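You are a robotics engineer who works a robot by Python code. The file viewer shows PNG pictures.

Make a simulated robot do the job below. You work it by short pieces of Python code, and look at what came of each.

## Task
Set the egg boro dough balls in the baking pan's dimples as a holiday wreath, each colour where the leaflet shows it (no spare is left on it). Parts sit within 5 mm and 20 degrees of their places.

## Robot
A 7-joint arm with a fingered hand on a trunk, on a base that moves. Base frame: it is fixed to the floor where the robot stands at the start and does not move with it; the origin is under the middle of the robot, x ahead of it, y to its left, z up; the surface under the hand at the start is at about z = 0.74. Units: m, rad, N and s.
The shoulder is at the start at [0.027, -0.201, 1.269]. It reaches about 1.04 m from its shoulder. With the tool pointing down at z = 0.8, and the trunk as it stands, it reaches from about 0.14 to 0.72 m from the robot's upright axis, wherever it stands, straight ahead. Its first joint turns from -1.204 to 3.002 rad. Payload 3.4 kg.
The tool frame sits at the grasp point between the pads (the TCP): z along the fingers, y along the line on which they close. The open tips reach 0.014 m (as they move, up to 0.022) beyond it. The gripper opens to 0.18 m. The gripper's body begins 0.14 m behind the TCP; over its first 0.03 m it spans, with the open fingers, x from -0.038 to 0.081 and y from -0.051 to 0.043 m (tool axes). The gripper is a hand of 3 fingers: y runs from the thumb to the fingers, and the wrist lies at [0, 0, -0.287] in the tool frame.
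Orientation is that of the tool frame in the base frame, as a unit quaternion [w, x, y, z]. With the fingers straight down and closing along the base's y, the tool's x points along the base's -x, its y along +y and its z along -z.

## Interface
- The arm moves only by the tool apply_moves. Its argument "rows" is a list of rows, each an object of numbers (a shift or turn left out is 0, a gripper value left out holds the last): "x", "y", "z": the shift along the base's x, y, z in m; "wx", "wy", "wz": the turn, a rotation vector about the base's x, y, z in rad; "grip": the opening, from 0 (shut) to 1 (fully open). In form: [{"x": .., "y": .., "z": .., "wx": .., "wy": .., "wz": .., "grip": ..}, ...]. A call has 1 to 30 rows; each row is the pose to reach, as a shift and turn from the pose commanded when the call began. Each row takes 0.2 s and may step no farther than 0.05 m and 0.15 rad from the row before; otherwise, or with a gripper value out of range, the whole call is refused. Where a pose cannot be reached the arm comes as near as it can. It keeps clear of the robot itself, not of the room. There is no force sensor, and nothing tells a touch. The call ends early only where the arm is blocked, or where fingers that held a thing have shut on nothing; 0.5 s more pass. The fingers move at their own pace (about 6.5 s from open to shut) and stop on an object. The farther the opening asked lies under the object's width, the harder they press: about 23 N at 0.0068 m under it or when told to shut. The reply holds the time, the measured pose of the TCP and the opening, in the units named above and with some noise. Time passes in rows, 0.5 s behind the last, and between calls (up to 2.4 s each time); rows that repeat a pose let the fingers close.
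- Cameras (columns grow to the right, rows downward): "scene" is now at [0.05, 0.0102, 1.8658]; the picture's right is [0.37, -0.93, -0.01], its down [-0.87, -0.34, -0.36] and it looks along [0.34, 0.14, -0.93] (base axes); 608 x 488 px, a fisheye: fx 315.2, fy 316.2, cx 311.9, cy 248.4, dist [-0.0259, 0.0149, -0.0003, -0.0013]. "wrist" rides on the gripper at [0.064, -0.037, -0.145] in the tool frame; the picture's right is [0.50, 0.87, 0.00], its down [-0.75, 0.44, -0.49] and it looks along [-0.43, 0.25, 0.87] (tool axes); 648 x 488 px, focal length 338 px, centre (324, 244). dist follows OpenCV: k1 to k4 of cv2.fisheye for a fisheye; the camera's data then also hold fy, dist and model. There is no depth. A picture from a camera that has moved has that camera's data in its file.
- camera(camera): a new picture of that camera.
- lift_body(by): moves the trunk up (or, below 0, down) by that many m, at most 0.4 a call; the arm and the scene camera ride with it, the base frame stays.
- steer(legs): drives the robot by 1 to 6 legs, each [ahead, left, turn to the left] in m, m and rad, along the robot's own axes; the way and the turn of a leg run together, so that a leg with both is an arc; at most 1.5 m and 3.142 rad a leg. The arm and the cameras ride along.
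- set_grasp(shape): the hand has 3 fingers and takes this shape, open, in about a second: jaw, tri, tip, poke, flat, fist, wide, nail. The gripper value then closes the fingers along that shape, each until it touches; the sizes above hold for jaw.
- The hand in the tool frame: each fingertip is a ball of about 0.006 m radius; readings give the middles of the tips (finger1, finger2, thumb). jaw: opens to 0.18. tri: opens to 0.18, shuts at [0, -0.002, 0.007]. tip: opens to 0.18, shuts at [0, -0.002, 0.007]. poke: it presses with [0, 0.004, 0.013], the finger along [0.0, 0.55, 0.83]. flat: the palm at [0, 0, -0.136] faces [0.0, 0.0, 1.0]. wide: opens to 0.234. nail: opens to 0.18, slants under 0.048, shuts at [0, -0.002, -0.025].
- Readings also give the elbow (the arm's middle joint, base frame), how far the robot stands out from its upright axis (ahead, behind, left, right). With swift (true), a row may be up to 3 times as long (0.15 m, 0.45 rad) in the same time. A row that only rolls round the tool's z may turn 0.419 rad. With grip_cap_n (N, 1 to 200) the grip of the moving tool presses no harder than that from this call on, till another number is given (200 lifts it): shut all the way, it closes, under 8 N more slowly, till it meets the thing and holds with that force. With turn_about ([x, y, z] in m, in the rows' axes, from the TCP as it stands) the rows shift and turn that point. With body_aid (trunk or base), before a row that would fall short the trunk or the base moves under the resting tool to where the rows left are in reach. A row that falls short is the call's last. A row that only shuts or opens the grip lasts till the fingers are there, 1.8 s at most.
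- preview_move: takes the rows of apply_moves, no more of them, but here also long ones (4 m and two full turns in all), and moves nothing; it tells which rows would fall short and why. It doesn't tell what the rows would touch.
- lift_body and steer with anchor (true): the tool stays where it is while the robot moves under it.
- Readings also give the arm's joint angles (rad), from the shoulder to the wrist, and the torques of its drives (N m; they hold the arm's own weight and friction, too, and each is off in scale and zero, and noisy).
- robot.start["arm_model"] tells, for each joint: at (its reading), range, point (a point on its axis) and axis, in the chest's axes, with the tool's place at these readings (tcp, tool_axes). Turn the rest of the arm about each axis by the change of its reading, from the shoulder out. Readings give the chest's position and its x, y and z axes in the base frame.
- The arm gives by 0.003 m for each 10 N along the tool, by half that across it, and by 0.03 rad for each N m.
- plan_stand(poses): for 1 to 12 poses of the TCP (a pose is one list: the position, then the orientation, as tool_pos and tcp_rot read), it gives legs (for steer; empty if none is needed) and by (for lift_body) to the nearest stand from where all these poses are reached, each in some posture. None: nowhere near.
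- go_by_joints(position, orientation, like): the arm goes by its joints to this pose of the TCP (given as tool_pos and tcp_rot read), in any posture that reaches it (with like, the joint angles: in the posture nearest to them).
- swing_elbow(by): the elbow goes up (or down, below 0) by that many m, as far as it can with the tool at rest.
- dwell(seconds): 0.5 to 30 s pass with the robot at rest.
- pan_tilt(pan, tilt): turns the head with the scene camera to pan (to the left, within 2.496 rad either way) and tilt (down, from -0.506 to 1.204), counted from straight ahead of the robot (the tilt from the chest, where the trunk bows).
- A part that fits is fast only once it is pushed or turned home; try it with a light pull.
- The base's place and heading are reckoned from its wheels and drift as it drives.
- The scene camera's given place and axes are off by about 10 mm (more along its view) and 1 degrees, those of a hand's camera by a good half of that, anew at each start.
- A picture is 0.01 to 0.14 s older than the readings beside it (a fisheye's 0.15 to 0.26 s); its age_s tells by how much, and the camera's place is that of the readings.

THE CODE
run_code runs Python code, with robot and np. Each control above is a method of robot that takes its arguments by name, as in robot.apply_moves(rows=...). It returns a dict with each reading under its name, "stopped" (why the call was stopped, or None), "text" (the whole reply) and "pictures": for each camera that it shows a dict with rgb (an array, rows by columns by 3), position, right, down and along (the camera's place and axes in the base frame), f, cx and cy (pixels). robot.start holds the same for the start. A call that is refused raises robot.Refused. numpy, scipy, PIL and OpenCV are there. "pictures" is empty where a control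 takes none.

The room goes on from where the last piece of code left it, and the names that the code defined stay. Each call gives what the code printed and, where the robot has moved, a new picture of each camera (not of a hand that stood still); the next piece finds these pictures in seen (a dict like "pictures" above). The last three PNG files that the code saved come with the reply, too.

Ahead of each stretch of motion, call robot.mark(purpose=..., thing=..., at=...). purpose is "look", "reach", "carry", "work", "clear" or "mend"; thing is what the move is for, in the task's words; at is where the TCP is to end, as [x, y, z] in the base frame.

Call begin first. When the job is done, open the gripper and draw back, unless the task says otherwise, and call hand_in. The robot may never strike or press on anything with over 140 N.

Request:
begin()

```text
The code runs in /workdir/runs/start0.
t: 0.0
tool_pos: [0.3224, -0.57, 0.9859]
tcp_rot: [0.0, 0.0, 1.0, 0.0]
opening: 0.1799
shape: jaw
fingertips: [[0.0825, 0.0473, 0.0068], [-0.0829, 0.0487, 0.0076], [0.0001, -0.0952, 0.007]]
joint angles: [1.023, 1.855, -1.131, 1.777, -1.45, 1.428, 1.52]
joint torques: [3.53, 11.82, 13.13, -1.43, 1.27, -0.04, 0.07]
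elbow: [-0.0304, -0.5767, 1.324]
trunk travel left (down, up): [-0.375, 0.167]
robot x, y, heading: [-0.0009, -0.0021, -0.001]
stands out: [0.414, 0.257, 0.236, 0.684]
chest position: [0.0089, -0.0089, 1.2688]
chest axes: [[0.9997, 0.0002, -0.0248], [0.0, 1.0, 0.0066], [0.0248, -0.0066, 0.9997]]
head pan, tilt: [0.375, 1.201]
at 0 s; pictures: scene, wrist
```

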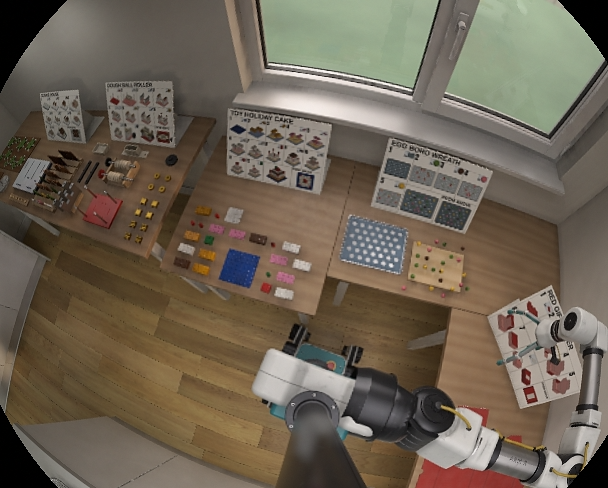

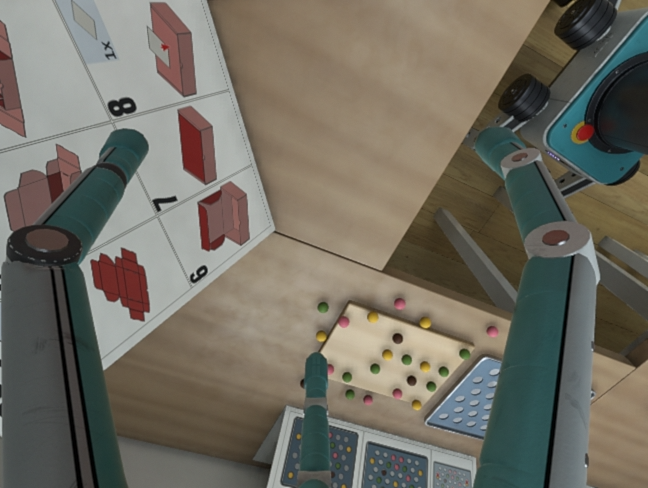

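```python
import cv2, json
from PIL import Image
st=robot.start
print([k for k in st])
for k,v in st['pictures'].items():
    print(k,{a:(b if a!='rgb' else b.shape) for a,b in v.items()})
print(st['arm_model'])
def save(name,img,box=None,s=1):
    if box is not None:
        img=img[box[1]:box[3],box[0]:box[2]]
    img=np.ascontiguousarray(img)
    if s!=1: img=cv2.resize(img,None,fx=s,fy=s,interpolation=cv2.INTER_CUBIC)
    Image.fromarray(np.clip(img,0,255).astype(np.uint8)).save(name)
save('a.png',st['pictures']['scene']['rgb'],(320,125,520,315),5)
save('b.png',st['pictures']['wrist']['rgb'],(240,270,540,488),4)
```

```text
['stopped', 'text', 't', 'tool_pos', 'tcp_rot', 'opening', 'shape', 'fingertips', 'joint angles', 'joint torques', 'elbow', 'trunk travel left (down, up)', 'robot x, y, heading', 'stands out', 'chest position', 'chest axes', 'head pan, tilt', 'pictures', 'arm_model']
scene {'position': array([0.05  , 0.0102, 1.8658]), 'right': array([ 0.3668, -0.9303, -0.0065]), 'down': array([-0.8675, -0.3394, -0.3637]), 'along': array([ 0.3362,  0.1391, -0.9315]), 'f': 315.2, 'cx': 311.9, 'cy': 248.4, 'fy': 316.2, 'dist': array([-0.0259,  0.0149, -0.0003, -0.0013]), 'model': 'fisheye', 'age_s': 0.235, 'rgb': (488, 608, 3)}
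wrist {'position': array([ 0.2581, -0.6078,  1.131 ]), 'right': array([-0.4988,  0.8667,  0.0015]), 'down': array([0.7546, 0.4335, 0.4927]), 'along': array([ 0.4264,  0.2469, -0.8702]), 'f': 338.1, 'cx': 324.0, 'cy': 244.0, 'age_s': 0.038, 'rgb': (488, 648, 3)}
{'at': [1.02189, 1.85459, -1.13185, 1.77762, -1.45037, 1.4275, 1.51983], 'range': [[-1.15192, 2.96706], [-0.40143, 2.56563], [-2.56563, 2.56563], [0.03491, 2.51327], [-2.86234, 2.86234], [-2.00713, 2.00713], [-3.00197, 3.00197]], 'point': [[0.0187, -0.1177, 0.0014], [0.0187, -0.1926, 0.0018], [-0.0089, -0.3033, 0.0194], [-0.0424, -0.5698, 0.0576], [0.0692, -0.6075, 0.0484], [0.3121, -0.5537, 0.0193], [0.3134, -0.5544, -0.0357]], 'axis': [[-0.0002, -1.0, 0.0066], [-0.5208, -0.0056, -0.8536], [-0.2391, -0.959, 0.1521], [0.1231, 0.1255, 0.9844], [0.9917, -0.0518, -0.1174], [0.0508, 0.9986, -0.0116], [0.0249, -0.0129, -0.9996]], 'slides': [False, False, False, False, False, False, False], 'tcp': [0.3192, -0.5574, -0.2678], 'tool_axes': [[-0.9997, -0.0003, -0.0249], [0.0, 0.9999, -0.0129], [0.0249, -0.0129, -0.9996]]}
at 0 s; pictures: a.png, b.png
```

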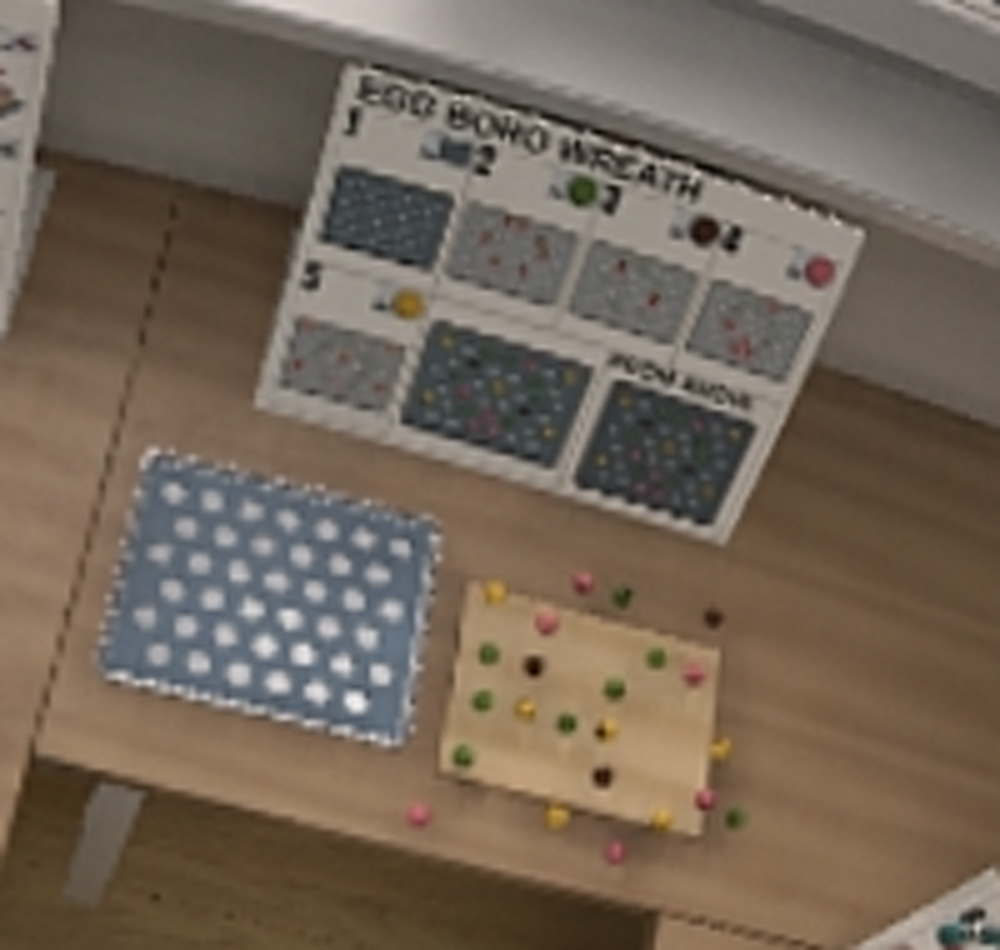

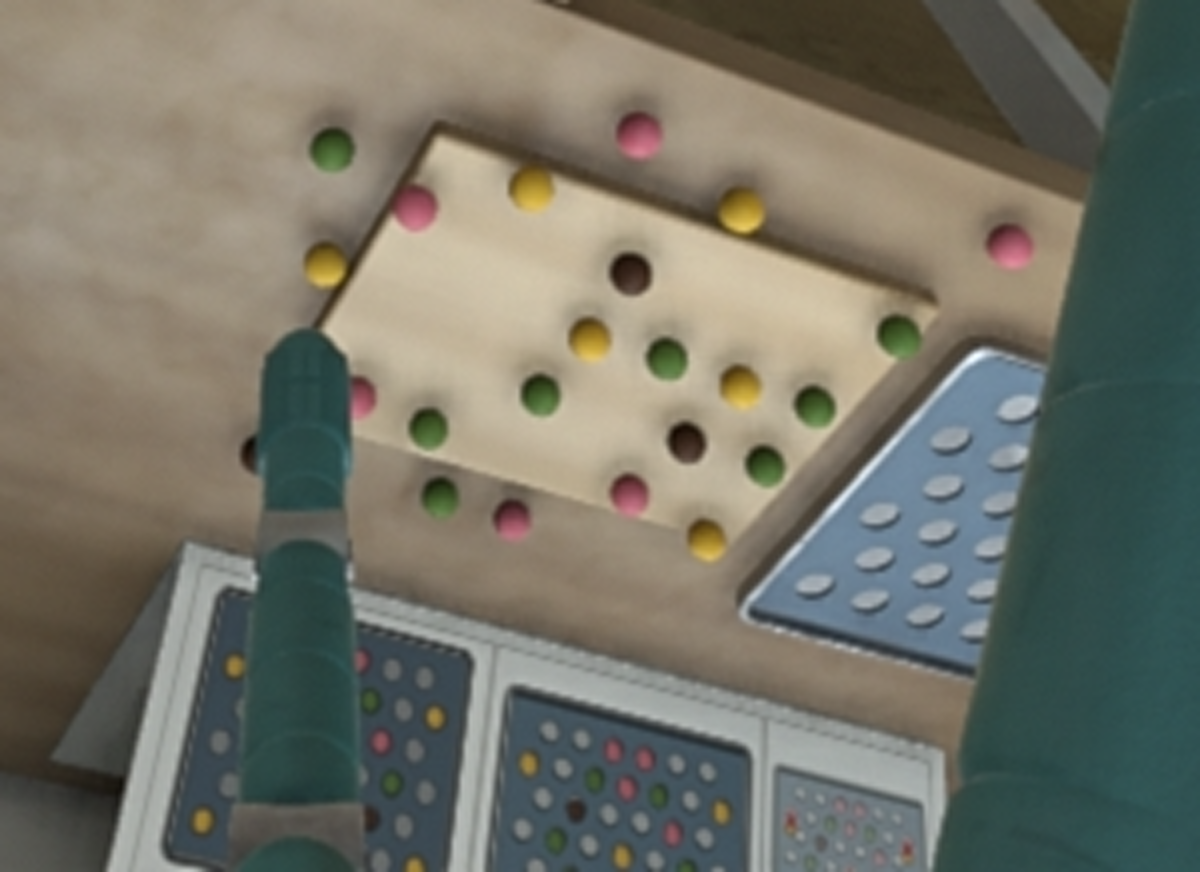

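```python
from scipy.spatial.transform import Rotation as Rot
def camR(p): return np.stack([p['right'],p['down'],p['along']],1)
def ray(p,uv):
    uv=np.array(uv,float).reshape(-1,2)
    if p.get('model')=='fisheye':
        K=np.array([[p['f'],0,p['cx']],[0,p['fy'],p['cy']],[0,0,1.]])
        n=cv2.fisheye.undistortPoints(uv.reshape(-1,1,2),K,np.array(p['dist'],float)).reshape(-1,2)
    else:
        n=(uv-[p['cx'],p['cy']])/p['f']
    d=np.c_[n,np.ones(len(n))]@camR(p).T
    return d/np.linalg.norm(d,axis=1,keepdims=True)
def onz(p,uv,z):
    d=ray(p,uv); o=np.array(p['position'])
    return o+d*((z-o[2])/d[:,2])[:,None]
def proj(p,P):
    P=np.array(P,float).reshape(-1,3)
    c=(P-p['position'])@camR(p)
    if p.get('model')=='fisheye':
        K=np.array([[p['f'],0,p['cx']],[0,p['fy'],p['cy']],[0,0,1.]])
        return cv2.fisheye.distortPoints((c[:,:2]/c[:,2:]).reshape(-1,1,2),K,np.array(p['dist'],float)).reshape(-1,2)
    return c[:,:2]/c[:,2:]*p['f']+[p['cx'],p['cy']]
def tri(obs):
    A=np.zeros((3,3));b=np.zeros(3)
    for p,uv in obs:
        d=ray(p,uv)[0];M=np.eye(3)-np.outer(d,d);A+=M;b+=M@p['position']
    X=np.linalg.solve(A,b)
    return X,[float(np.linalg.norm(proj(p,X)[0]-uv)) for p,uv in obs]
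np.set_printoptions(precision=4,suppress=True,linewidth=150)
S0=st['pictures']['scene'];W0=st['pictures']['wrist']
sa=lambda x,y:(320+(x+.5)/5-.5,125+(y+.5)/5-.5)
wb=lambda x,y:(240+(x+.5)/4-.5,270+(y+.5)/4-.5)
for n,a,b in [('pink tbl',(418,815),(1009,246)),('pink tbl2',(615,851),(639,135)),('green tbl',(736,819),(332,149)),('green brd',(463,755),(899,336)),('yel brd',(495,593),(707,540)),('brown',(602,776),(630,273)),('pinkfar',(582,582),(512,520)),('leaflet corner',(722,543),(186,543)),('table inner corner',(654,912),(574,3))]:
    print(n,*tri([(S0,sa(*a)),(W0,wb(*b))]))
for n,a in [('pan FL',(148,450)),('pan FR',(441,520)),('pan NR',(405,745)),('pan NL',(100,675)),('leaf BL',(255,405)),('leaf BR',(722,543)),('table edge',(35,755)),('table edge',(654,912))]:
    print(n,onz(S0,sa(*a),0.745))
print(onz(S0,[(450,308),(425,420),(415,488),(300,330),(355,350),(290,345)],0.74))
print(onz(S0,[(300,325),(357,347),(290,345)],0.05))
# average several scene pictures
ims=[robot.camera(camera='scene')['pictures']['scene'] for i in range(6)]
print([i['position'] for i in ims])
avg=np.mean([i['rgb'].astype(float) for i in ims],0)
save('a.png',avg*1.3,(365,130,500,240),8)
save('b.png',avg*1.2,(240,190,608,488),3)
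```

```text
pink tbl [ 0.4416 -0.2015  0.7466] [2.368128975857217, 5.797976515955363]
pink tbl2 [ 0.4642 -0.3609  0.7555] [2.0110220107278405, 5.3850468546377215]
green tbl [ 0.5192 -0.4543  0.7637] [1.58556525247743, 4.4843126394469985]
green brd [ 0.492  -0.2197  0.7609] [1.8703938126959754, 4.539441844461663]
yel brd [ 0.6265 -0.2101  0.7635] [1.2805644705495378, 2.9708031946161984]
brown [ 0.5131 -0.3322  0.766 ] [1.7748704155982313, 4.605205912891883]
pinkfar [ 0.6681 -0.281   0.7541] [1.0387131089156767, 2.481725735792975]
leaflet corner [ 0.7505 -0.3967  0.7561] [0.7871440082464103, 2.064823020287795]
table inner corner [ 0.4326 -0.4085  0.7469] [2.2591016283920657, 6.323599897227595]
pan FL [[0.6444 0.0913 0.745 ]]
pan FR [[ 0.6758 -0.1526  0.745 ]]
pan NR [[ 0.4821 -0.1747  0.745 ]]
pan NL [[0.4505 0.0636 0.745 ]]
leaf BL [[0.7174 0.022  0.745 ]]
leaf BR [[ 0.7541 -0.3984  0.745 ]]
table edge [[0.3741 0.0873 0.745 ]]
table edge [[ 0.4243 -0.4068  0.745 ]]
[[ 0.4216 -0.408   0.74  ]
 [-0.0128 -0.4467  0.74  ]
 [-0.2805 -0.5184  0.74  ]
 [ 0.1514  0.1037  0.74  ]
 [ 0.1536 -0.1051  0.74  ]
 [ 0.0877  0.1163  0.74  ]]
[[ 0.2407  0.1719  0.05  ]
 [ 0.2375 -0.1806  0.05  ]
 [ 0.1108  0.1814  0.05  ]]
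[array([0.05  , 0.0102, 1.8658]), array([0.05  , 0.0102, 1.8658]), array([0.05  , 0.0102, 1.8658]), array([0.05  , 0.0102, 1.8658]), array([0.05  , 0.0102, 1.8658]), array([0.05  , 0.0102, 1.8658])]
at 0 s; pictures: a.png, b.png
```

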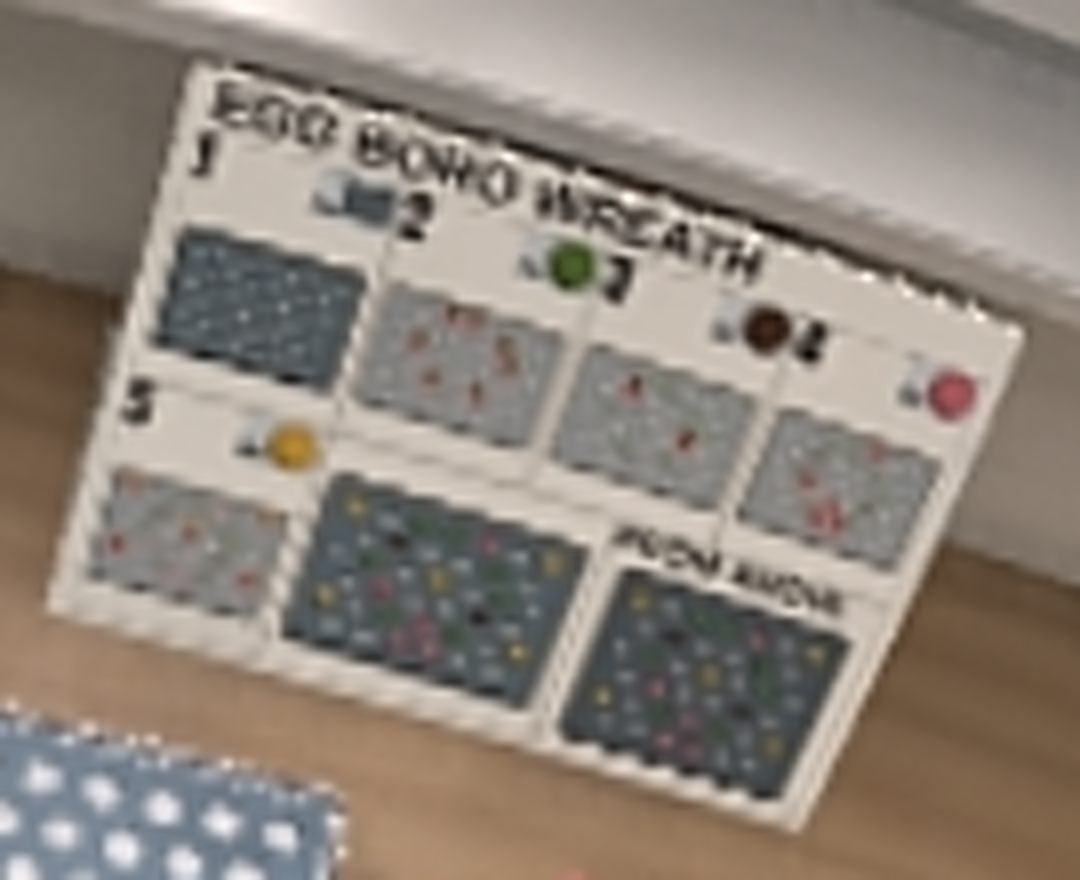

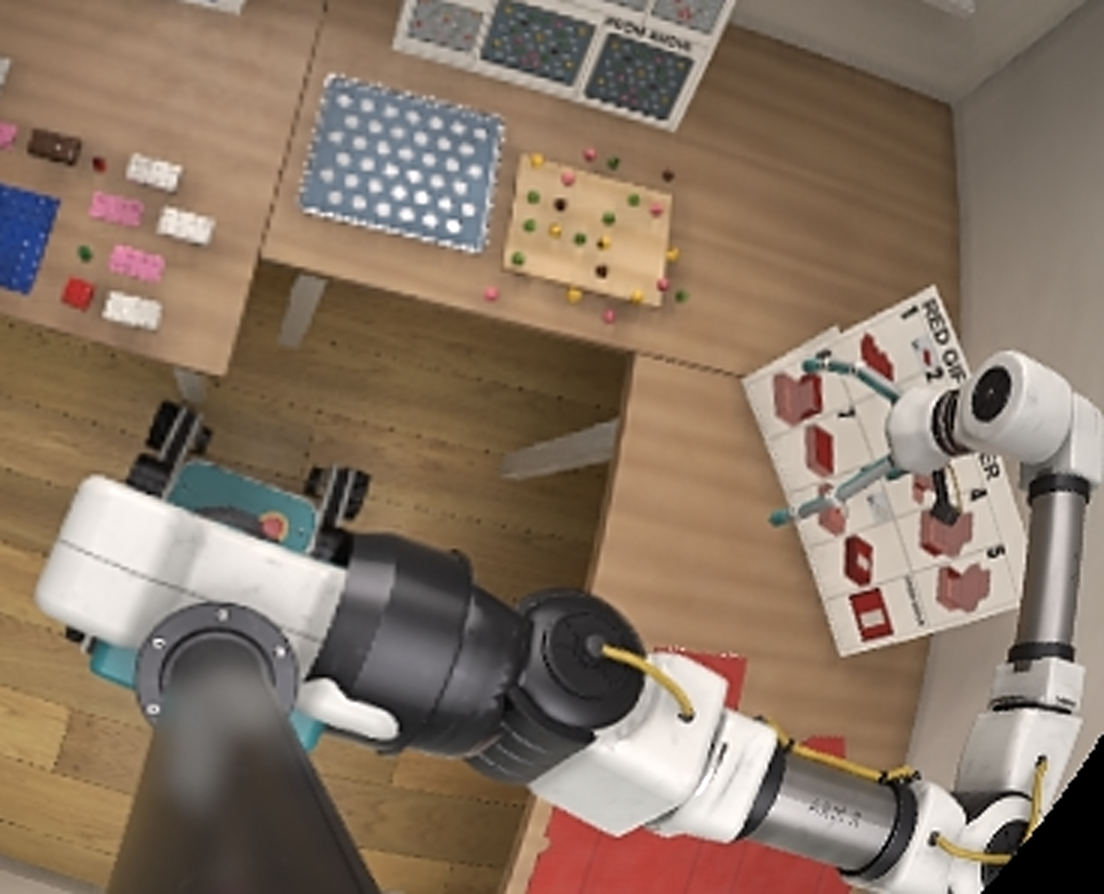

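```python
def snap(cam='wrist',n=4):
    rs=[robot.camera(camera=cam) for i in range(n)]
    ps=[r['pictures'][cam] for r in rs]
    p=dict(ps[-1]); p['rgb']=np.mean([q['rgb'].astype(np.float32) for q in ps],0)
    for k in ['position','right','down','along']: p[k]=np.mean([q[k] for q in ps],0)
    p['r']=rs[-1]; p['all']=rs
    return p
W0=snap('wrist',6); S0=snap('scene',6)
print(W0['r']['text']); print([k for k in W0['r']])
print([ (r['pictures']['wrist']['position']) for r in W0['all']])
print(repr(W0['all'][0]['pictures']['wrist']['position'].tolist()))
# ortho view of scene
def ortho(p,x0,x1,y0,y1,z,res=0.0005):
    xs=np.arange(x1,x0,-res); ys=np.arange(y1,y0,-res)
    X,Y=np.meshgrid(xs,ys,indexing='ij')
    uv=proj(p,np.c_[X.ravel(),Y.ravel(),np.full(X.size,z)]).astype(np.float32).reshape(*X.shape,2)
    return cv2.remap(p['rgb'].astype(np.float32),uv[...,0],uv[...,1],cv2.INTER_CUBIC)
save('a.png',ortho(S0,0.38,0.76,-0.5,0.12,0.752)*1.2)
save('b.png',ortho(W0,0.38,0.76,-0.5,0.12,0.752)*1.2)
def quat2R(q): return Rot.from_quat([q[1],q[2],q[3],q[0]])
def R2quat(R):
    q=R.as_quat(); return [q[3],q[0],q[1],q[2]]
R0=quat2R([0,0,1,0])
def Ry(yaw): return Rot.from_rotvec([0,0,yaw])*R0
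p0=np.array(st['tool_pos'])
yaw=np.radians(-23)
pts=[(0.52,-0.3,0.9),(0.49,-0.22,0.76),(0.62,0.06,0.82),(0.62,0.06,0.755),(0.48,0.06,0.755),(0.66,-0.28,0.755),(0.5,-0.45,0.755)]
rows=[dict(x=p[0]-p0[0],y=p[1]-p0[1],z=p[2]-p0[2],wz=yaw) for p in pts]
print(robot.preview_move(rows=rows)['text'])
```

```text
taken
['stopped', 'text', 'taken', 'pictures']
[array([ 0.2581, -0.6078,  1.131 ]), array([ 0.2581, -0.6078,  1.131 ]), array([ 0.2581, -0.6078,  1.131 ]), array([ 0.2581, -0.6078,  1.131 ]), array([ 0.2581, -0.6078,  1.131 ]), array([ 0.2581, -0.6078,  1.131 ])]
[0.2581, -0.6078, 1.131]
every row is in reach
fingertips at the last pose, as now bent (base frame): [[0.441, -0.373, 0.749], [0.594, -0.438, 0.749], [0.461, -0.538, 0.749]]
at 0 s; pictures: scene, wrist, a.png, b.png
```

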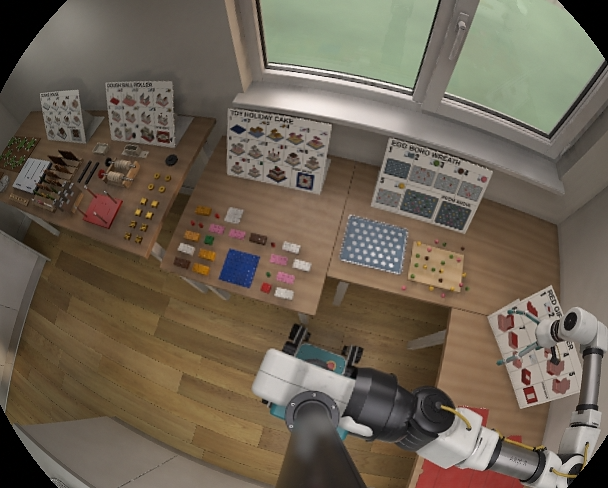

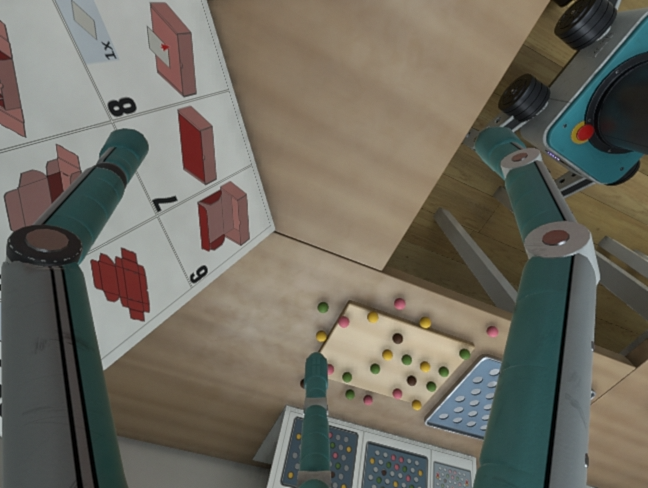

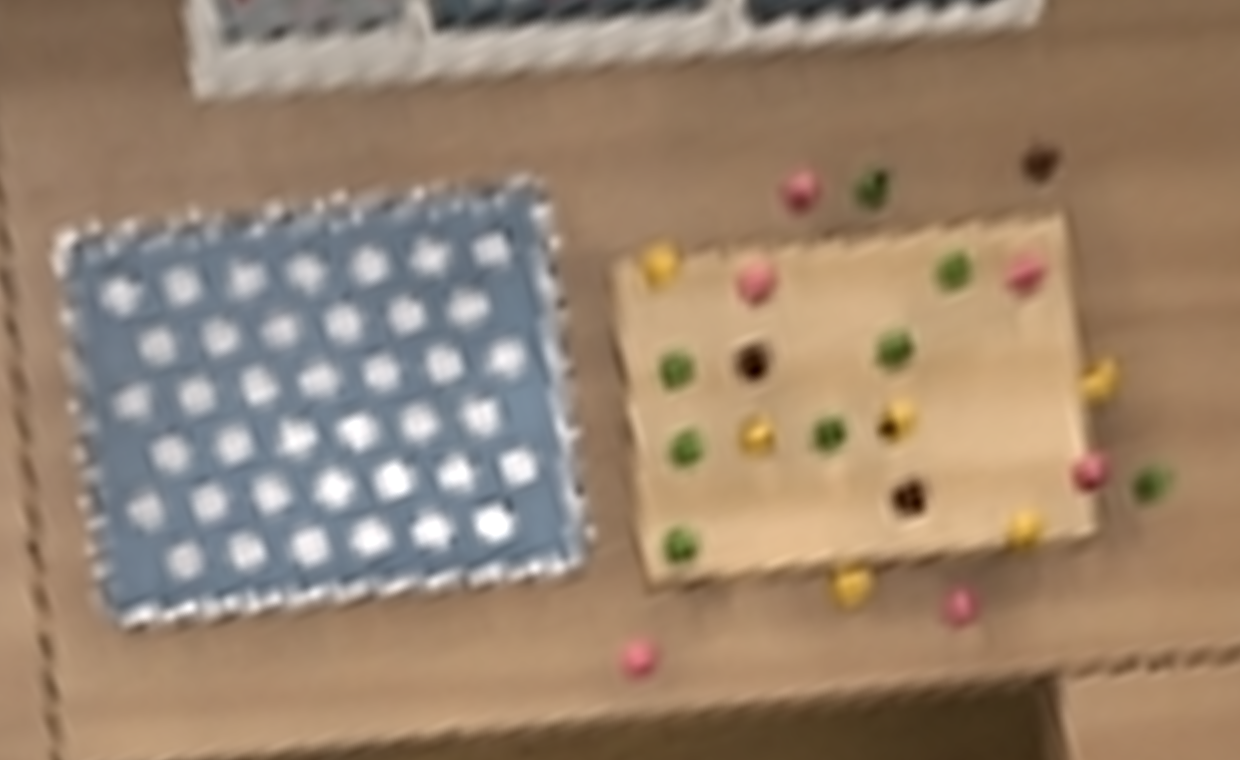

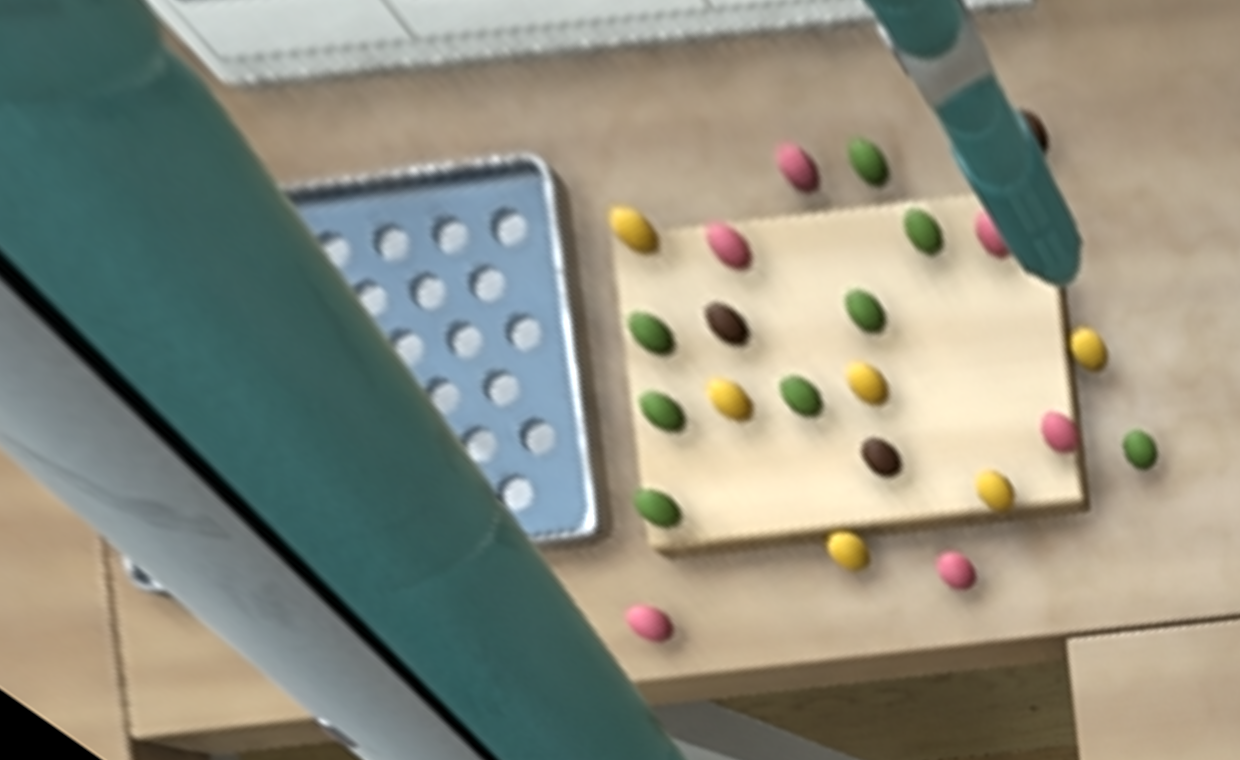

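```python
CMD=dict(p=np.array(st['tool_pos'],float),yaw=0.0,g=1.0)
LAST={}
def send(poses,**kw):
    # poses: list of (p,yaw,opening or None)
    rows=[]
    for p,y,o in poses:
        d=np.array(p)-CMD['p']
        r=dict(x=float(d[0]),y=float(d[1]),z=float(d[2]),wz=float(y-CMD['yaw']))
        if o is not None: r['grip']=float(np.clip(o/0.18,0,1))
        rows.append(r)
    res=robot.apply_moves(rows=rows,**kw)
    CMD['p']=np.array(poses[-1][0],float);CMD['yaw']=poses[-1][1]
    LAST.clear();LAST.update(res)
    if res['stopped']: print('STOPPED',res['text'])
    return res
def ease(n): 
    t=np.arange(1,n+1)/n; return (1-np.cos(np.pi*t))/2
def line(p,yaw=None,o=None,n=6):
    if yaw is None: yaw=CMD['yaw']
    p=np.array(p,float)
    return [(CMD['p']+(p-CMD['p'])*s,CMD['yaw']+(yaw-CMD['yaw'])*s,o) for s in ease(n)]
VIEWS=[]
def view(n=3):
    p=snap('wrist',n); p['read']={k:v for k,v in LAST.items() if k!='pictures'}; p['cmd']=(CMD['p'].copy(),CMD['yaw']); del p['all'],p['r']; VIEWS.append(p); return p
W0['read']={k:v for k,v in st.items() if k!='pictures'};W0['cmd']=(CMD['p'].copy(),0.);VIEWS.append(W0)
YAW0=np.radians(-23)
robot.mark(purpose='reach',thing='green dough ball',at=[0.59,-0.21,0.767])
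r=send(line([0.51,-0.29,0.93],YAW0,0.034,n=22))
print(r['text'])
V1=view()
save('a.png',V1['rgb'][::-1,::-1]*1.15,None,2)
```

```text
t: 5.7
tool_pos: [0.5079, -0.2901, 0.9302]
tcp_rot: [0.0, 0.201, 0.98, -0.001]
opening: 0.0327
shape: jaw
fingertips: [[0.0198, 0.0115, 0.008], [-0.0191, 0.0118, 0.0067], [0.0006, -0.0234, 0.0086]]
joint angles: [1.134, 1.021, -1.07, 1.703, -1.798, 1.702, 2.581]
joint torques: [14.39, 6.1, 13.95, 1.98, 1.32, 0.17, 0.07]
elbow: [0.2372, -0.5134, 1.1817]
joints allow a turn about the tool's z of: [0.349, -5.585]
trunk travel left (down, up): [-0.375, 0.167]
robot x, y, heading: [-0.0009, -0.0021, -0.001]
stands out: [0.596, 0.255, 0.236, 0.602]
chest position: [0.0107, -0.0069, 1.2672]
chest axes: [[0.9996, 0.0001, -0.0266], [0.0, 1.0, 0.0051], [0.0266, -0.0051, 0.9996]]
head pan, tilt: [0.375, 1.201]
at 6 s; pictures: scene, wrist, a.png
```

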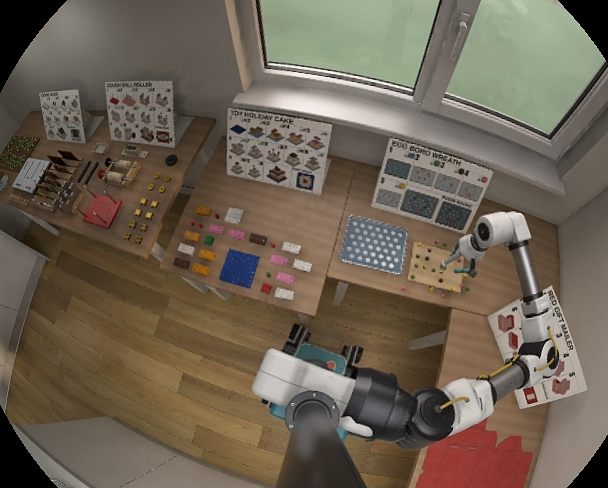

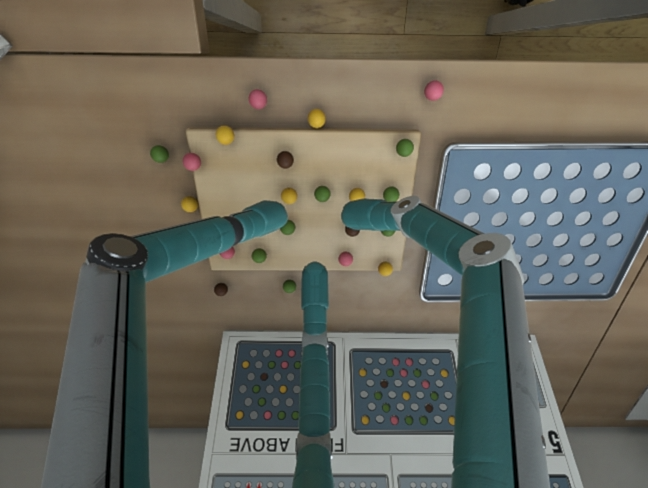

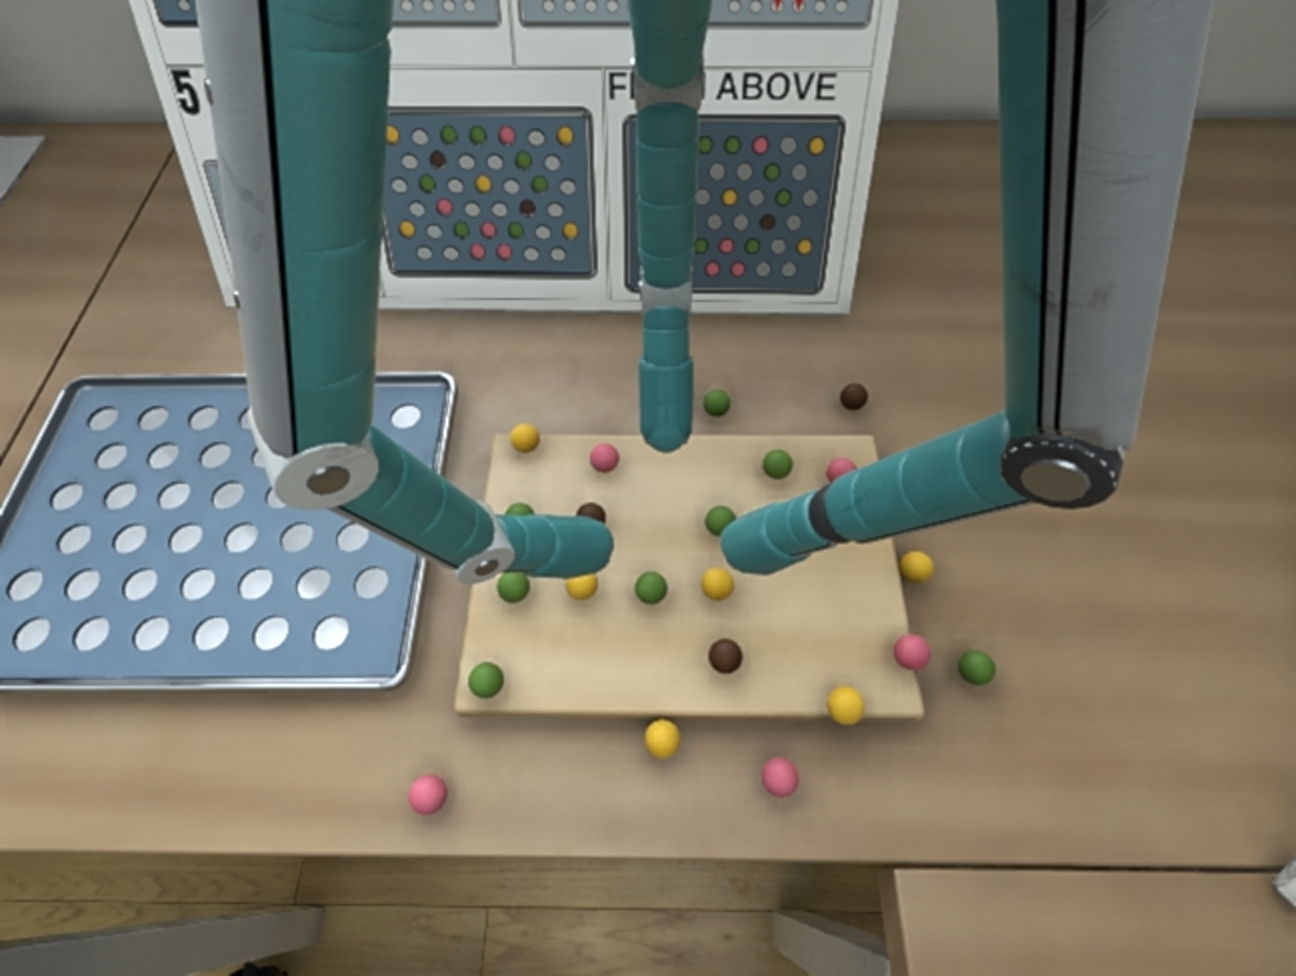

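```python
save('a.png',V1['rgb'][::-1,::-1]*1.3,(180,25,440,160),5)
from scipy.optimize import least_squares
from scipy.ndimage import map_coordinates
# initial ball list from the wrist ortho picture (col,row in 0.5 mm px), on-board flag
init=[('Y0',633,228,1),('P0',729,245,1),('P1',798,167,0),('G0',868,161,0),('B0',1030,135,0),('G1',923,231,1),('P2',995,234,1),('G2',652,332,1),('B1',727,323,1),('G3',865,311,1),('Y1',1088,349,0),('G4',662,411,1),('Y2',730,399,1),('G5',801,396,1),('Y3',867,383,1),('P3',1059,432,1),('G6',1140,450,0),('B2',881,457,1),('Y4',995,490,1),('G7',658,509,1),('Y5',848,550,0),('P4',956,571,0),('P5',650,623,0)]
BALL={}
for n,c,r_,b in init:
    P=np.array([0.76-r_*0.0005,0.12-c*0.0005,0.752])
    BALL[n]=onz(W0,proj(W0,P),0.748+0.01*b)[0]
ONB={n:b for n,c,r_,b in init}
def samp(img,uv):
    return np.stack([map_coordinates(img[...,k],[uv[...,1],uv[...,0]],order=1,mode='nearest') for k in range(3)],-1)
def fit_sphere(p,uv,ang,span=0.45,iters=3,N=48):
    # edge fit of a sphere's outline cone; returns centre px, angular radius, inlier share
    img=p['rgb'].astype(np.float32)
    s=img.sum(2,keepdims=True)+30
    feat=np.concatenate([img[...,:2]/s*600, (s/3)*0.5],2)
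    d=ray(p,uv)[0]
    rng=np.random.default_rng(0)
    for it in range(iters):
        a=np.cross(d,[0,1,0.01]);a/=np.linalg.norm(a);b=np.cross(d,a)
        th=np.arange(N)*2*np.pi/N
        rr=ang*np.linspace(1-span,1+span,41)
        D=d*np.cos(rr)[None,:,None]+(a*np.cos(th)[:,None,None]+b*np.sin(th)[:,None,None])*np.sin(rr)[None,:,None]
        U=proj(p,p['position']+D.reshape(-1,3)).reshape(N,41,2)
        F=samp(img,U)
        from scipy.ndimage import gaussian_filter1d
        sig=max(1.0,0.7/(ang*p['f']*2*span/40))
        G=np.linalg.norm(gaussian_filter1d(F,sig,axis=1,order=1,mode='nearest'),axis=2)
        k=G[:,1:-1].argmax(1)+1;i=np.arange(N)
        den=G[i,k-1]-2*G[i,k]+G[i,k+1]; off=np.clip(0.5*(G[i,k-1]-G[i,k+1])/np.where(abs(den)<1e-9,-1e-9,den),-1,1)
        re=rr[k]+off*(rr[1]-rr[0])
        pts=np.c_[re*np.cos(th),re*np.sin(th)]*p['f']
        best=None;tol=max(0.4,0.025*ang*p['f'])
        for t in range(120):
            j=rng.choice(N,3,replace=False)
            A=np.c_[2*pts[j],np.ones(3)]
            if abs(np.linalg.det(A))<1e-3: continue
            x=np.linalg.solve(A,(pts[j]**2).sum(1));R=np.sqrt(max(x[2]+x[0]**2+x[1]**2,0))
            if not 0.8<R/(ang*p['f'])<1.2: continue
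            e=abs(np.linalg.norm(pts-x[:2],axis=1)-R);sc=np.minimum(e,tol).sum()
            if best is None or sc<best[0]: best=(sc,e<tol)
        if best is None: return np.array(uv,float),ang,0.
        m=best[1]
        x=np.linalg.lstsq(np.c_[2*pts[m],np.ones(m.sum())],(pts[m]**2).sum(1),rcond=None)[0];R=np.sqrt(x[2]+x[0]**2+x[1]**2)
        d=d+(a*x[0]+b*x[1])/p['f'];d/=np.linalg.norm(d); span=max(0.25,span*0.7)
    return proj(p,p['position']+d)[0],R/p['f'],m.mean()
def cmask(img,c):
    h=cv2.cvtColor(np.clip(img,0,255).astype(np.uint8),cv2.COLOR_RGB2HSV).astype(int);H,S,V=h[...,0],h[...,1],h[...,2]
    if c=='G': return (H>35)&(H<68)&(S>75)
    if c=='Y': return (H>15)&(H<30)&(S>140)&(V>70)
    if c=='P': return ((H>160)|(H<2))&(S>70)&(V>90)
    if c=='B': return ((H<16)|(H>165))&(V<80)&(S>40)
def find_ball(p,P,c,search=12,rad=0.008):
    uv=proj(p,P)[0];dist=np.linalg.norm(P-p['position']);ang=rad/dist;rp=ang*p['f']
    if (P-p['position'])@p['along']<0.03 or not(rp<uv[0]<648-rp and rp<uv[1]<488-rp): return None
    m=cmask(p['rgb'],c).astype(np.float32)
    g=cv2.GaussianBlur(m,(0,0),rp*0.55)
    yy,xx=np.mgrid[:488,:648]
    g[(xx-uv[0])**2+(yy-uv[1])**2>search**2]=0
    y,x=np.unravel_index(g.argmax(),g.shape)
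    if g[y,x]<0.35: return None
    return fit_sphere(p,(x,y),ang)
def detect(p,search=12,draw=None,names=None):
    out={}
    for n,P in BALL.items():
        if names and n not in names: continue
        f=find_ball(p,P,n[0],search)
        if f is not None and f[2]>0.55: out[n]=f
    p['balls']=out
    if draw:
        im=cv2.resize(np.clip(p['rgb']*1.15,0,255).astype(np.uint8),None,fx=2,fy=2,interpolation=cv2.INTER_CUBIC)
        for n,(uv,a,q) in out.items():
            c=tuple(int(round((v*2+.5)*16)) for v in uv)
            cv2.circle(im,c,int(a*p['f']*2*16),(255,255,255),1,cv2.LINE_AA,4);cv2.putText(im,n,(c[0]//16+12,c[1]//16-12),0,0.5,(0,0,255),1)
        for k,uv in p.get('dimples',{}).items():
            c=tuple(int(round((v*2+.5)*16)) for v in uv[0]);cv2.circle(im,c,32,(255,0,0),-1,cv2.LINE_AA,4)
        save(draw,im)
    return out
detect(W0,6,'b.png');detect(V1,14,'c.png')
for n in BALL:
    if n in W0['balls'] and n in V1['balls']:
        X,e=tri([(W0,W0['balls'][n][0]),(V1,V1['balls'][n][0])])
        print(n,ONB[n],X,np.round(e,1),[round(2000*v['balls'][n][1]*np.linalg.norm(X-v['position']),1) for v in (W0,V1)],[round(v['balls'][n][2],2) for v in (W0,V1)])
```

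```text
Y0 1 [ 0.6344 -0.2075  0.7614] [0.2 0.4] [np.float64(16.2), np.float64(16.1)] [np.float64(1.0), np.float64(1.0)]
P0 1 [ 0.6275 -0.253   0.7607] [0.2 0.3] [np.float64(16.0), np.float64(16.2)] [np.float64(1.0), np.float64(1.0)]
G0 0 [ 0.6814 -0.312   0.7488] [0.3 0.5] [np.float64(16.0), np.float64(16.2)] [np.float64(1.0), np.float64(1.0)]
G1 1 [ 0.6356 -0.3473  0.7599] [0.1 0.3] [np.float64(15.7), np.float64(16.2)] [np.float64(1.0), np.float64(1.0)]
P2 1 [ 0.6333 -0.3816  0.7607] [0.3 0.3] [np.float64(14.4), np.float64(16.2)] [np.float64(0.83), np.float64(0.69)]
G2 1 [ 0.5856 -0.2149  0.7604] [0.  0.1] [np.float64(15.6), np.float64(16.2)] [np.float64(1.0), np.float64(0.69)]
G3 1 [ 0.5971 -0.3187  0.7597] [0.  0.1] [np.float64(15.7), np.float64(16.1)] [np.float64(1.0), np.float64(0.75)]
Y1 0 [ 0.589  -0.4227  0.7476] [0.2 0.2] [np.float64(16.6), np.float64(15.6)] [np.float64(0.96), np.float64(0.65)]
G4 1 [ 0.5483 -0.2194  0.7595] [0.1 0.1] [np.float64(15.6), np.float64(15.9)] [np.float64(1.0), np.float64(0.83)]
Y2 1 [ 0.5542 -0.2525  0.759 ] [0.1 0.1] [np.float64(15.8), np.float64(16.4)] [np.float64(1.0), np.float64(0.62)]
G5 1 [ 0.5561 -0.287   0.7592] [0.1 0.1] [np.float64(15.8), np.float64(16.2)] [np.float64(1.0), np.float64(1.0)]
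Y3 1 [ 0.5622 -0.3196  0.7588] [0.1 0. ] [np.float64(16.0), np.float64(16.4)] [np.float64(1.0), np.float64(1.0)]
P3 1 [ 0.5391 -0.413   0.7584] [0.2 0.3] [np.float64(16.1), np.float64(16.5)] [np.float64(0.81), np.float64(0.79)]
G6 0 [ 0.5392 -0.4479  0.7469] [0.2 0.3] [np.float64(16.1), np.float64(16.6)] [np.float64(1.0), np.float64(1.0)]
B2 1 [ 0.5267 -0.3257  0.7587] [0.2 0.2] [np.float64(15.6), np.float64(16.0)] [np.float64(1.0), np.float64(1.0)]
Y4 1 [ 0.5109 -0.3817  0.7585] [0.1 0.1] [np.float64(15.7), np.float64(16.0)] [np.float64(0.94), np.float64(0.9)]
G7 1 [ 0.5018 -0.2164  0.7587] [0.3 0.5] [np.float64(15.8), np.float64(16.1)] [np.float64(1.0), np.float64(1.0)]
Y5 0 [ 0.4886 -0.2999  0.7458] [0.5 0.8] [np.float64(16.6), np.float64(15.1)] [np.float64(0.96), np.float64(0.83)]
P4 0 [ 0.4787 -0.3544  0.7457] [0.5 0.8] [np.float64(16.6), np.float64(14.2)] [np.float64(1.0), np.float64(0.85)]
P5 0 [ 0.4523 -0.1982  0.745 ] [0.4 0.7] [np.float64(16.5), np.float64(14.2)] [np.float64(1.0), np.float64(0.71)]
at 6 s; pictures: a.png, b.png, c.png
```

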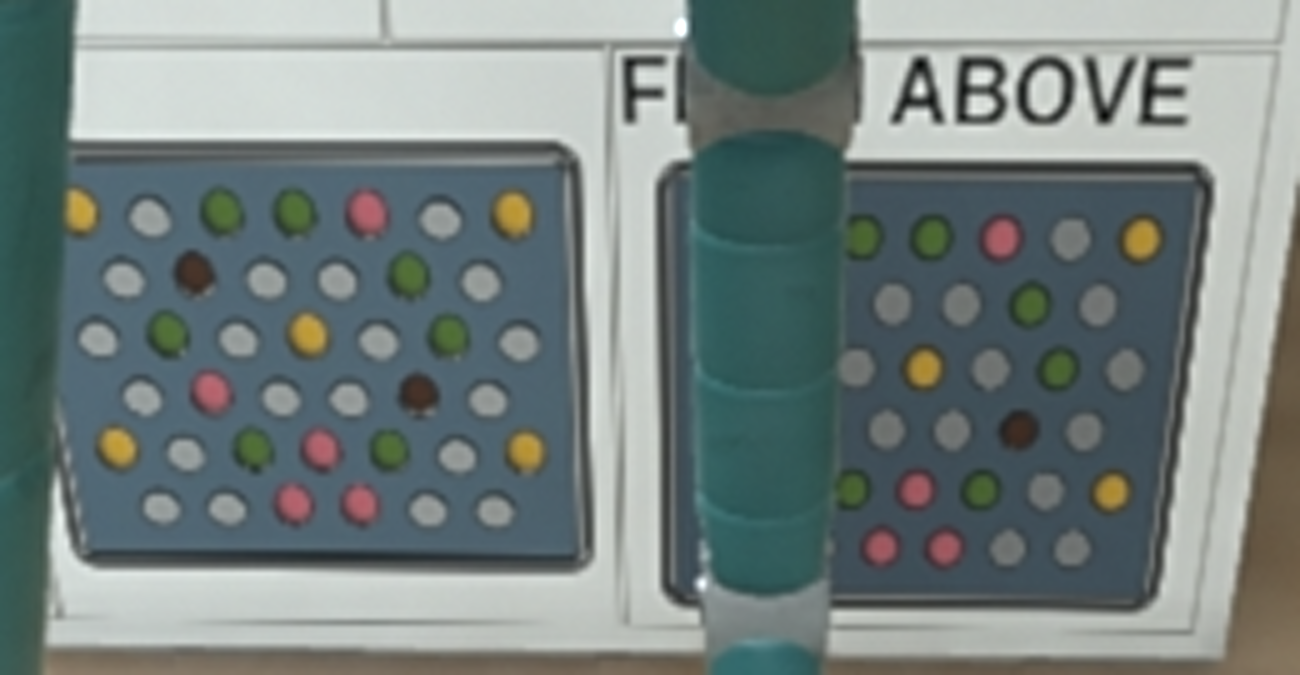

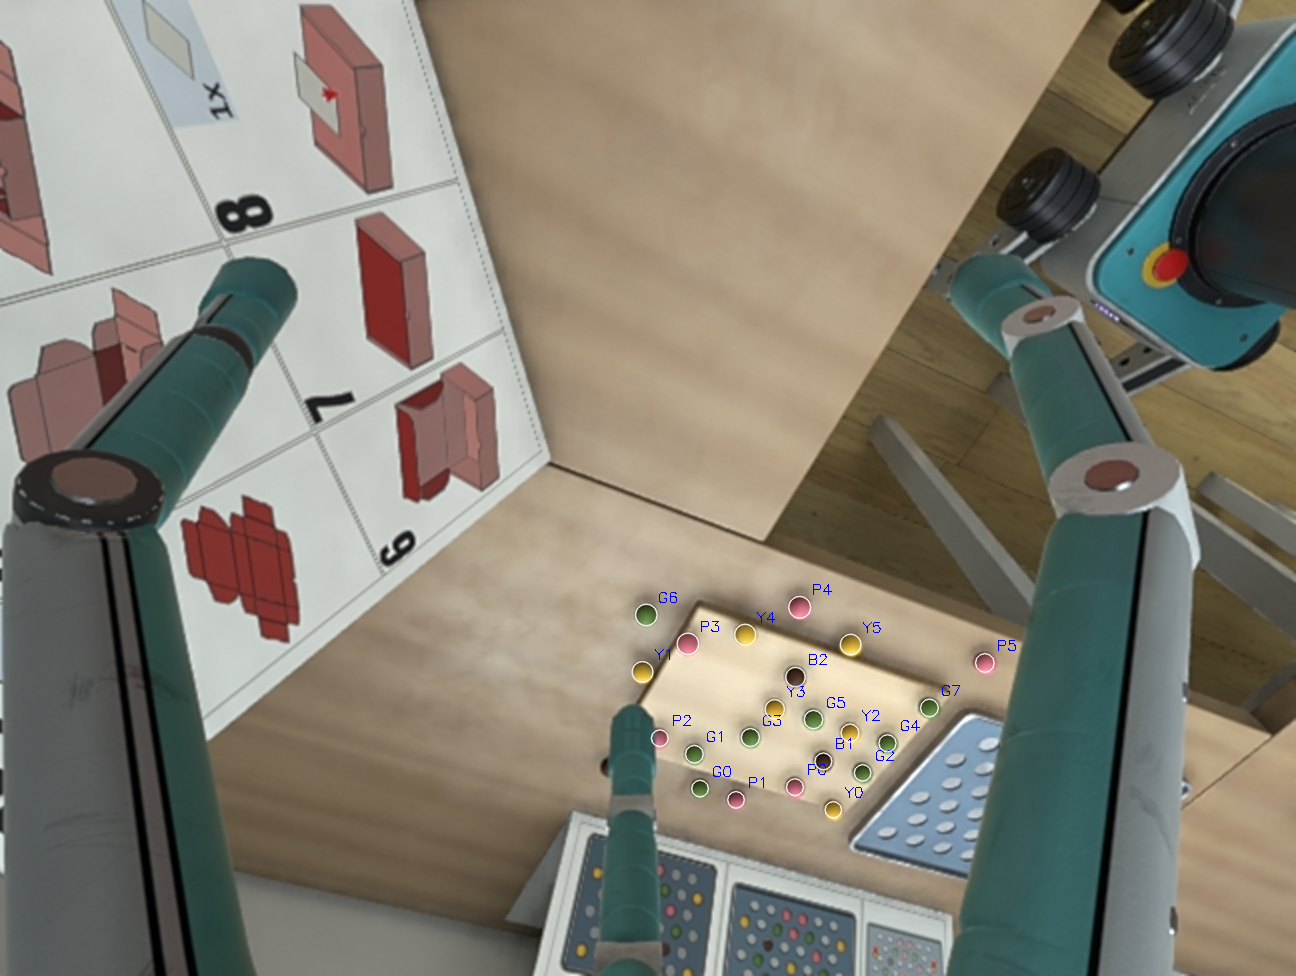

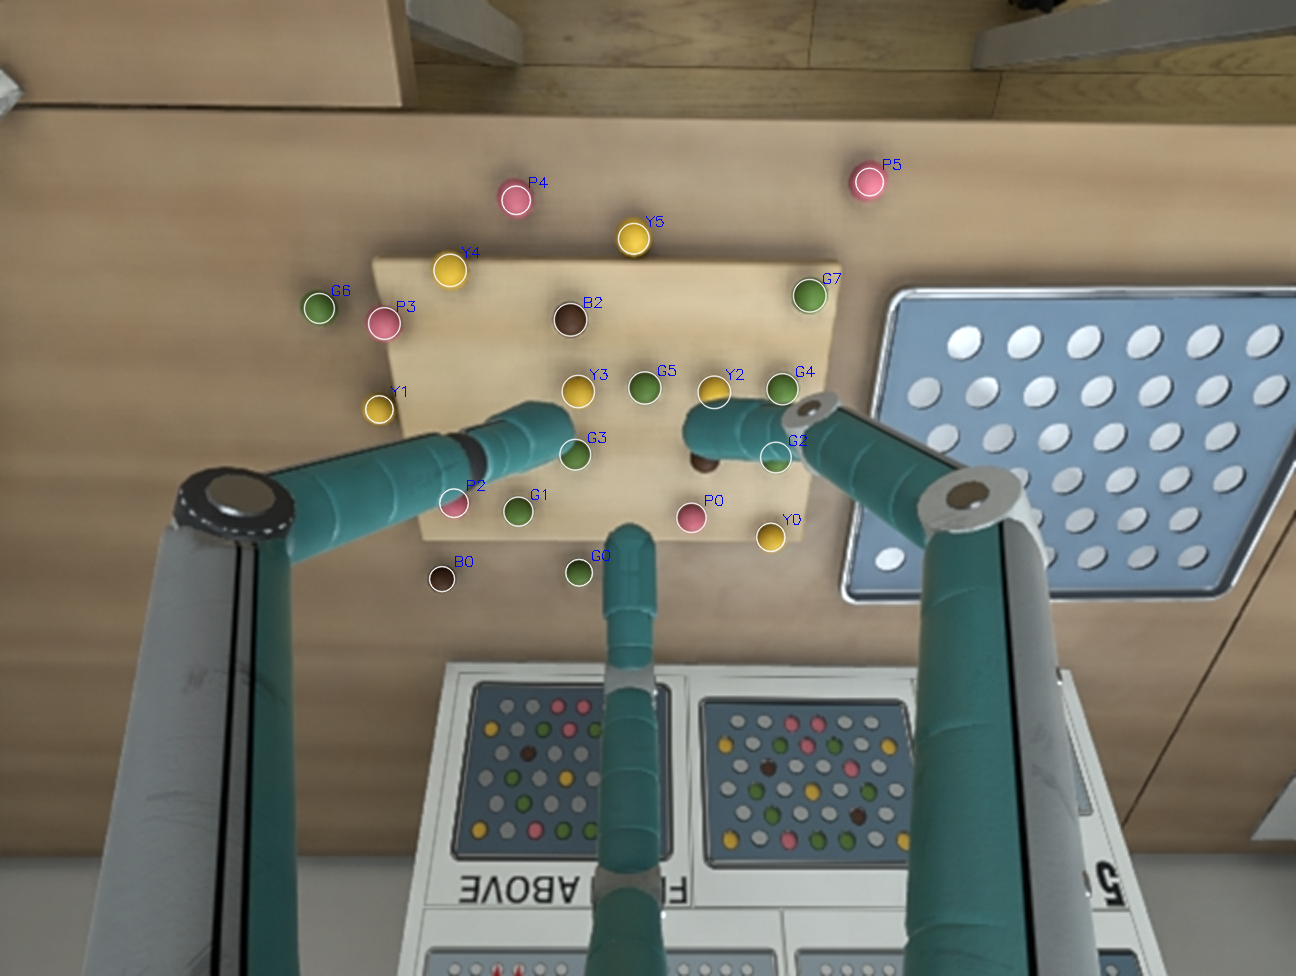

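```python
TARGET={'G':[(0,2),(0,3),(1,4),(2,1),(2,5),(4,2),(4,4)],'B':[(1,1),(3,4)],'P':[(0,4),(3,1),(4,3),(5,2),(5,3)],'Y':[(0,0),(0,6),(2,3),(4,0),(4,6)]}
for n in BALL:
    if n in W0['balls'] and n in V1['balls']:
        BALL[n]=tri([(W0,W0['balls'][n][0]),(V1,V1['balls'][n][0])])[0]
robot.mark(purpose='reach',thing='green dough ball',at=[0.502,-0.216,0.767])
r=send(line([0.502,-0.216,0.81],np.radians(37),0.028,n=12))
print(r['text'])
V2=view()
detect(V2,25,'a.png')
save('b.png',V2['rgb'],(240,160,400,340),6)
```

```text
t: 8.5
tool_pos: [0.5, -0.2156, 0.8095]
tcp_rot: [-0.001, -0.318, 0.948, 0.0]
opening: 0.0264
shape: jaw
fingertips: [[0.0178, 0.0101, 0.0069], [-0.0172, 0.0098, 0.0074], [-0.0004, -0.0196, 0.0076]]
joint angles: [1.031, 0.874, -1.223, 1.669, -1.932, 1.51, 1.669]
joint torques: [15.08, 4.79, 12.65, 3.09, 1.05, -0.03, -0.11]
elbow: [0.2624, -0.4775, 1.1337]
joints allow a turn about the tool's z of: [1.396, -4.712]
trunk travel left (down, up): [-0.375, 0.167]
robot x, y, heading: [-0.0009, -0.0021, -0.001]
stands out: [0.594, 0.255, 0.236, 0.564]
chest position: [0.0108, -0.0064, 1.2672]
chest axes: [[0.9996, 0.0001, -0.0267], [0.0, 1.0, 0.0047], [0.0267, -0.0047, 0.9996]]
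head pan, tilt: [0.375, 1.201]
at 8 s; pictures: scene, wrist, a.png, b.png
```

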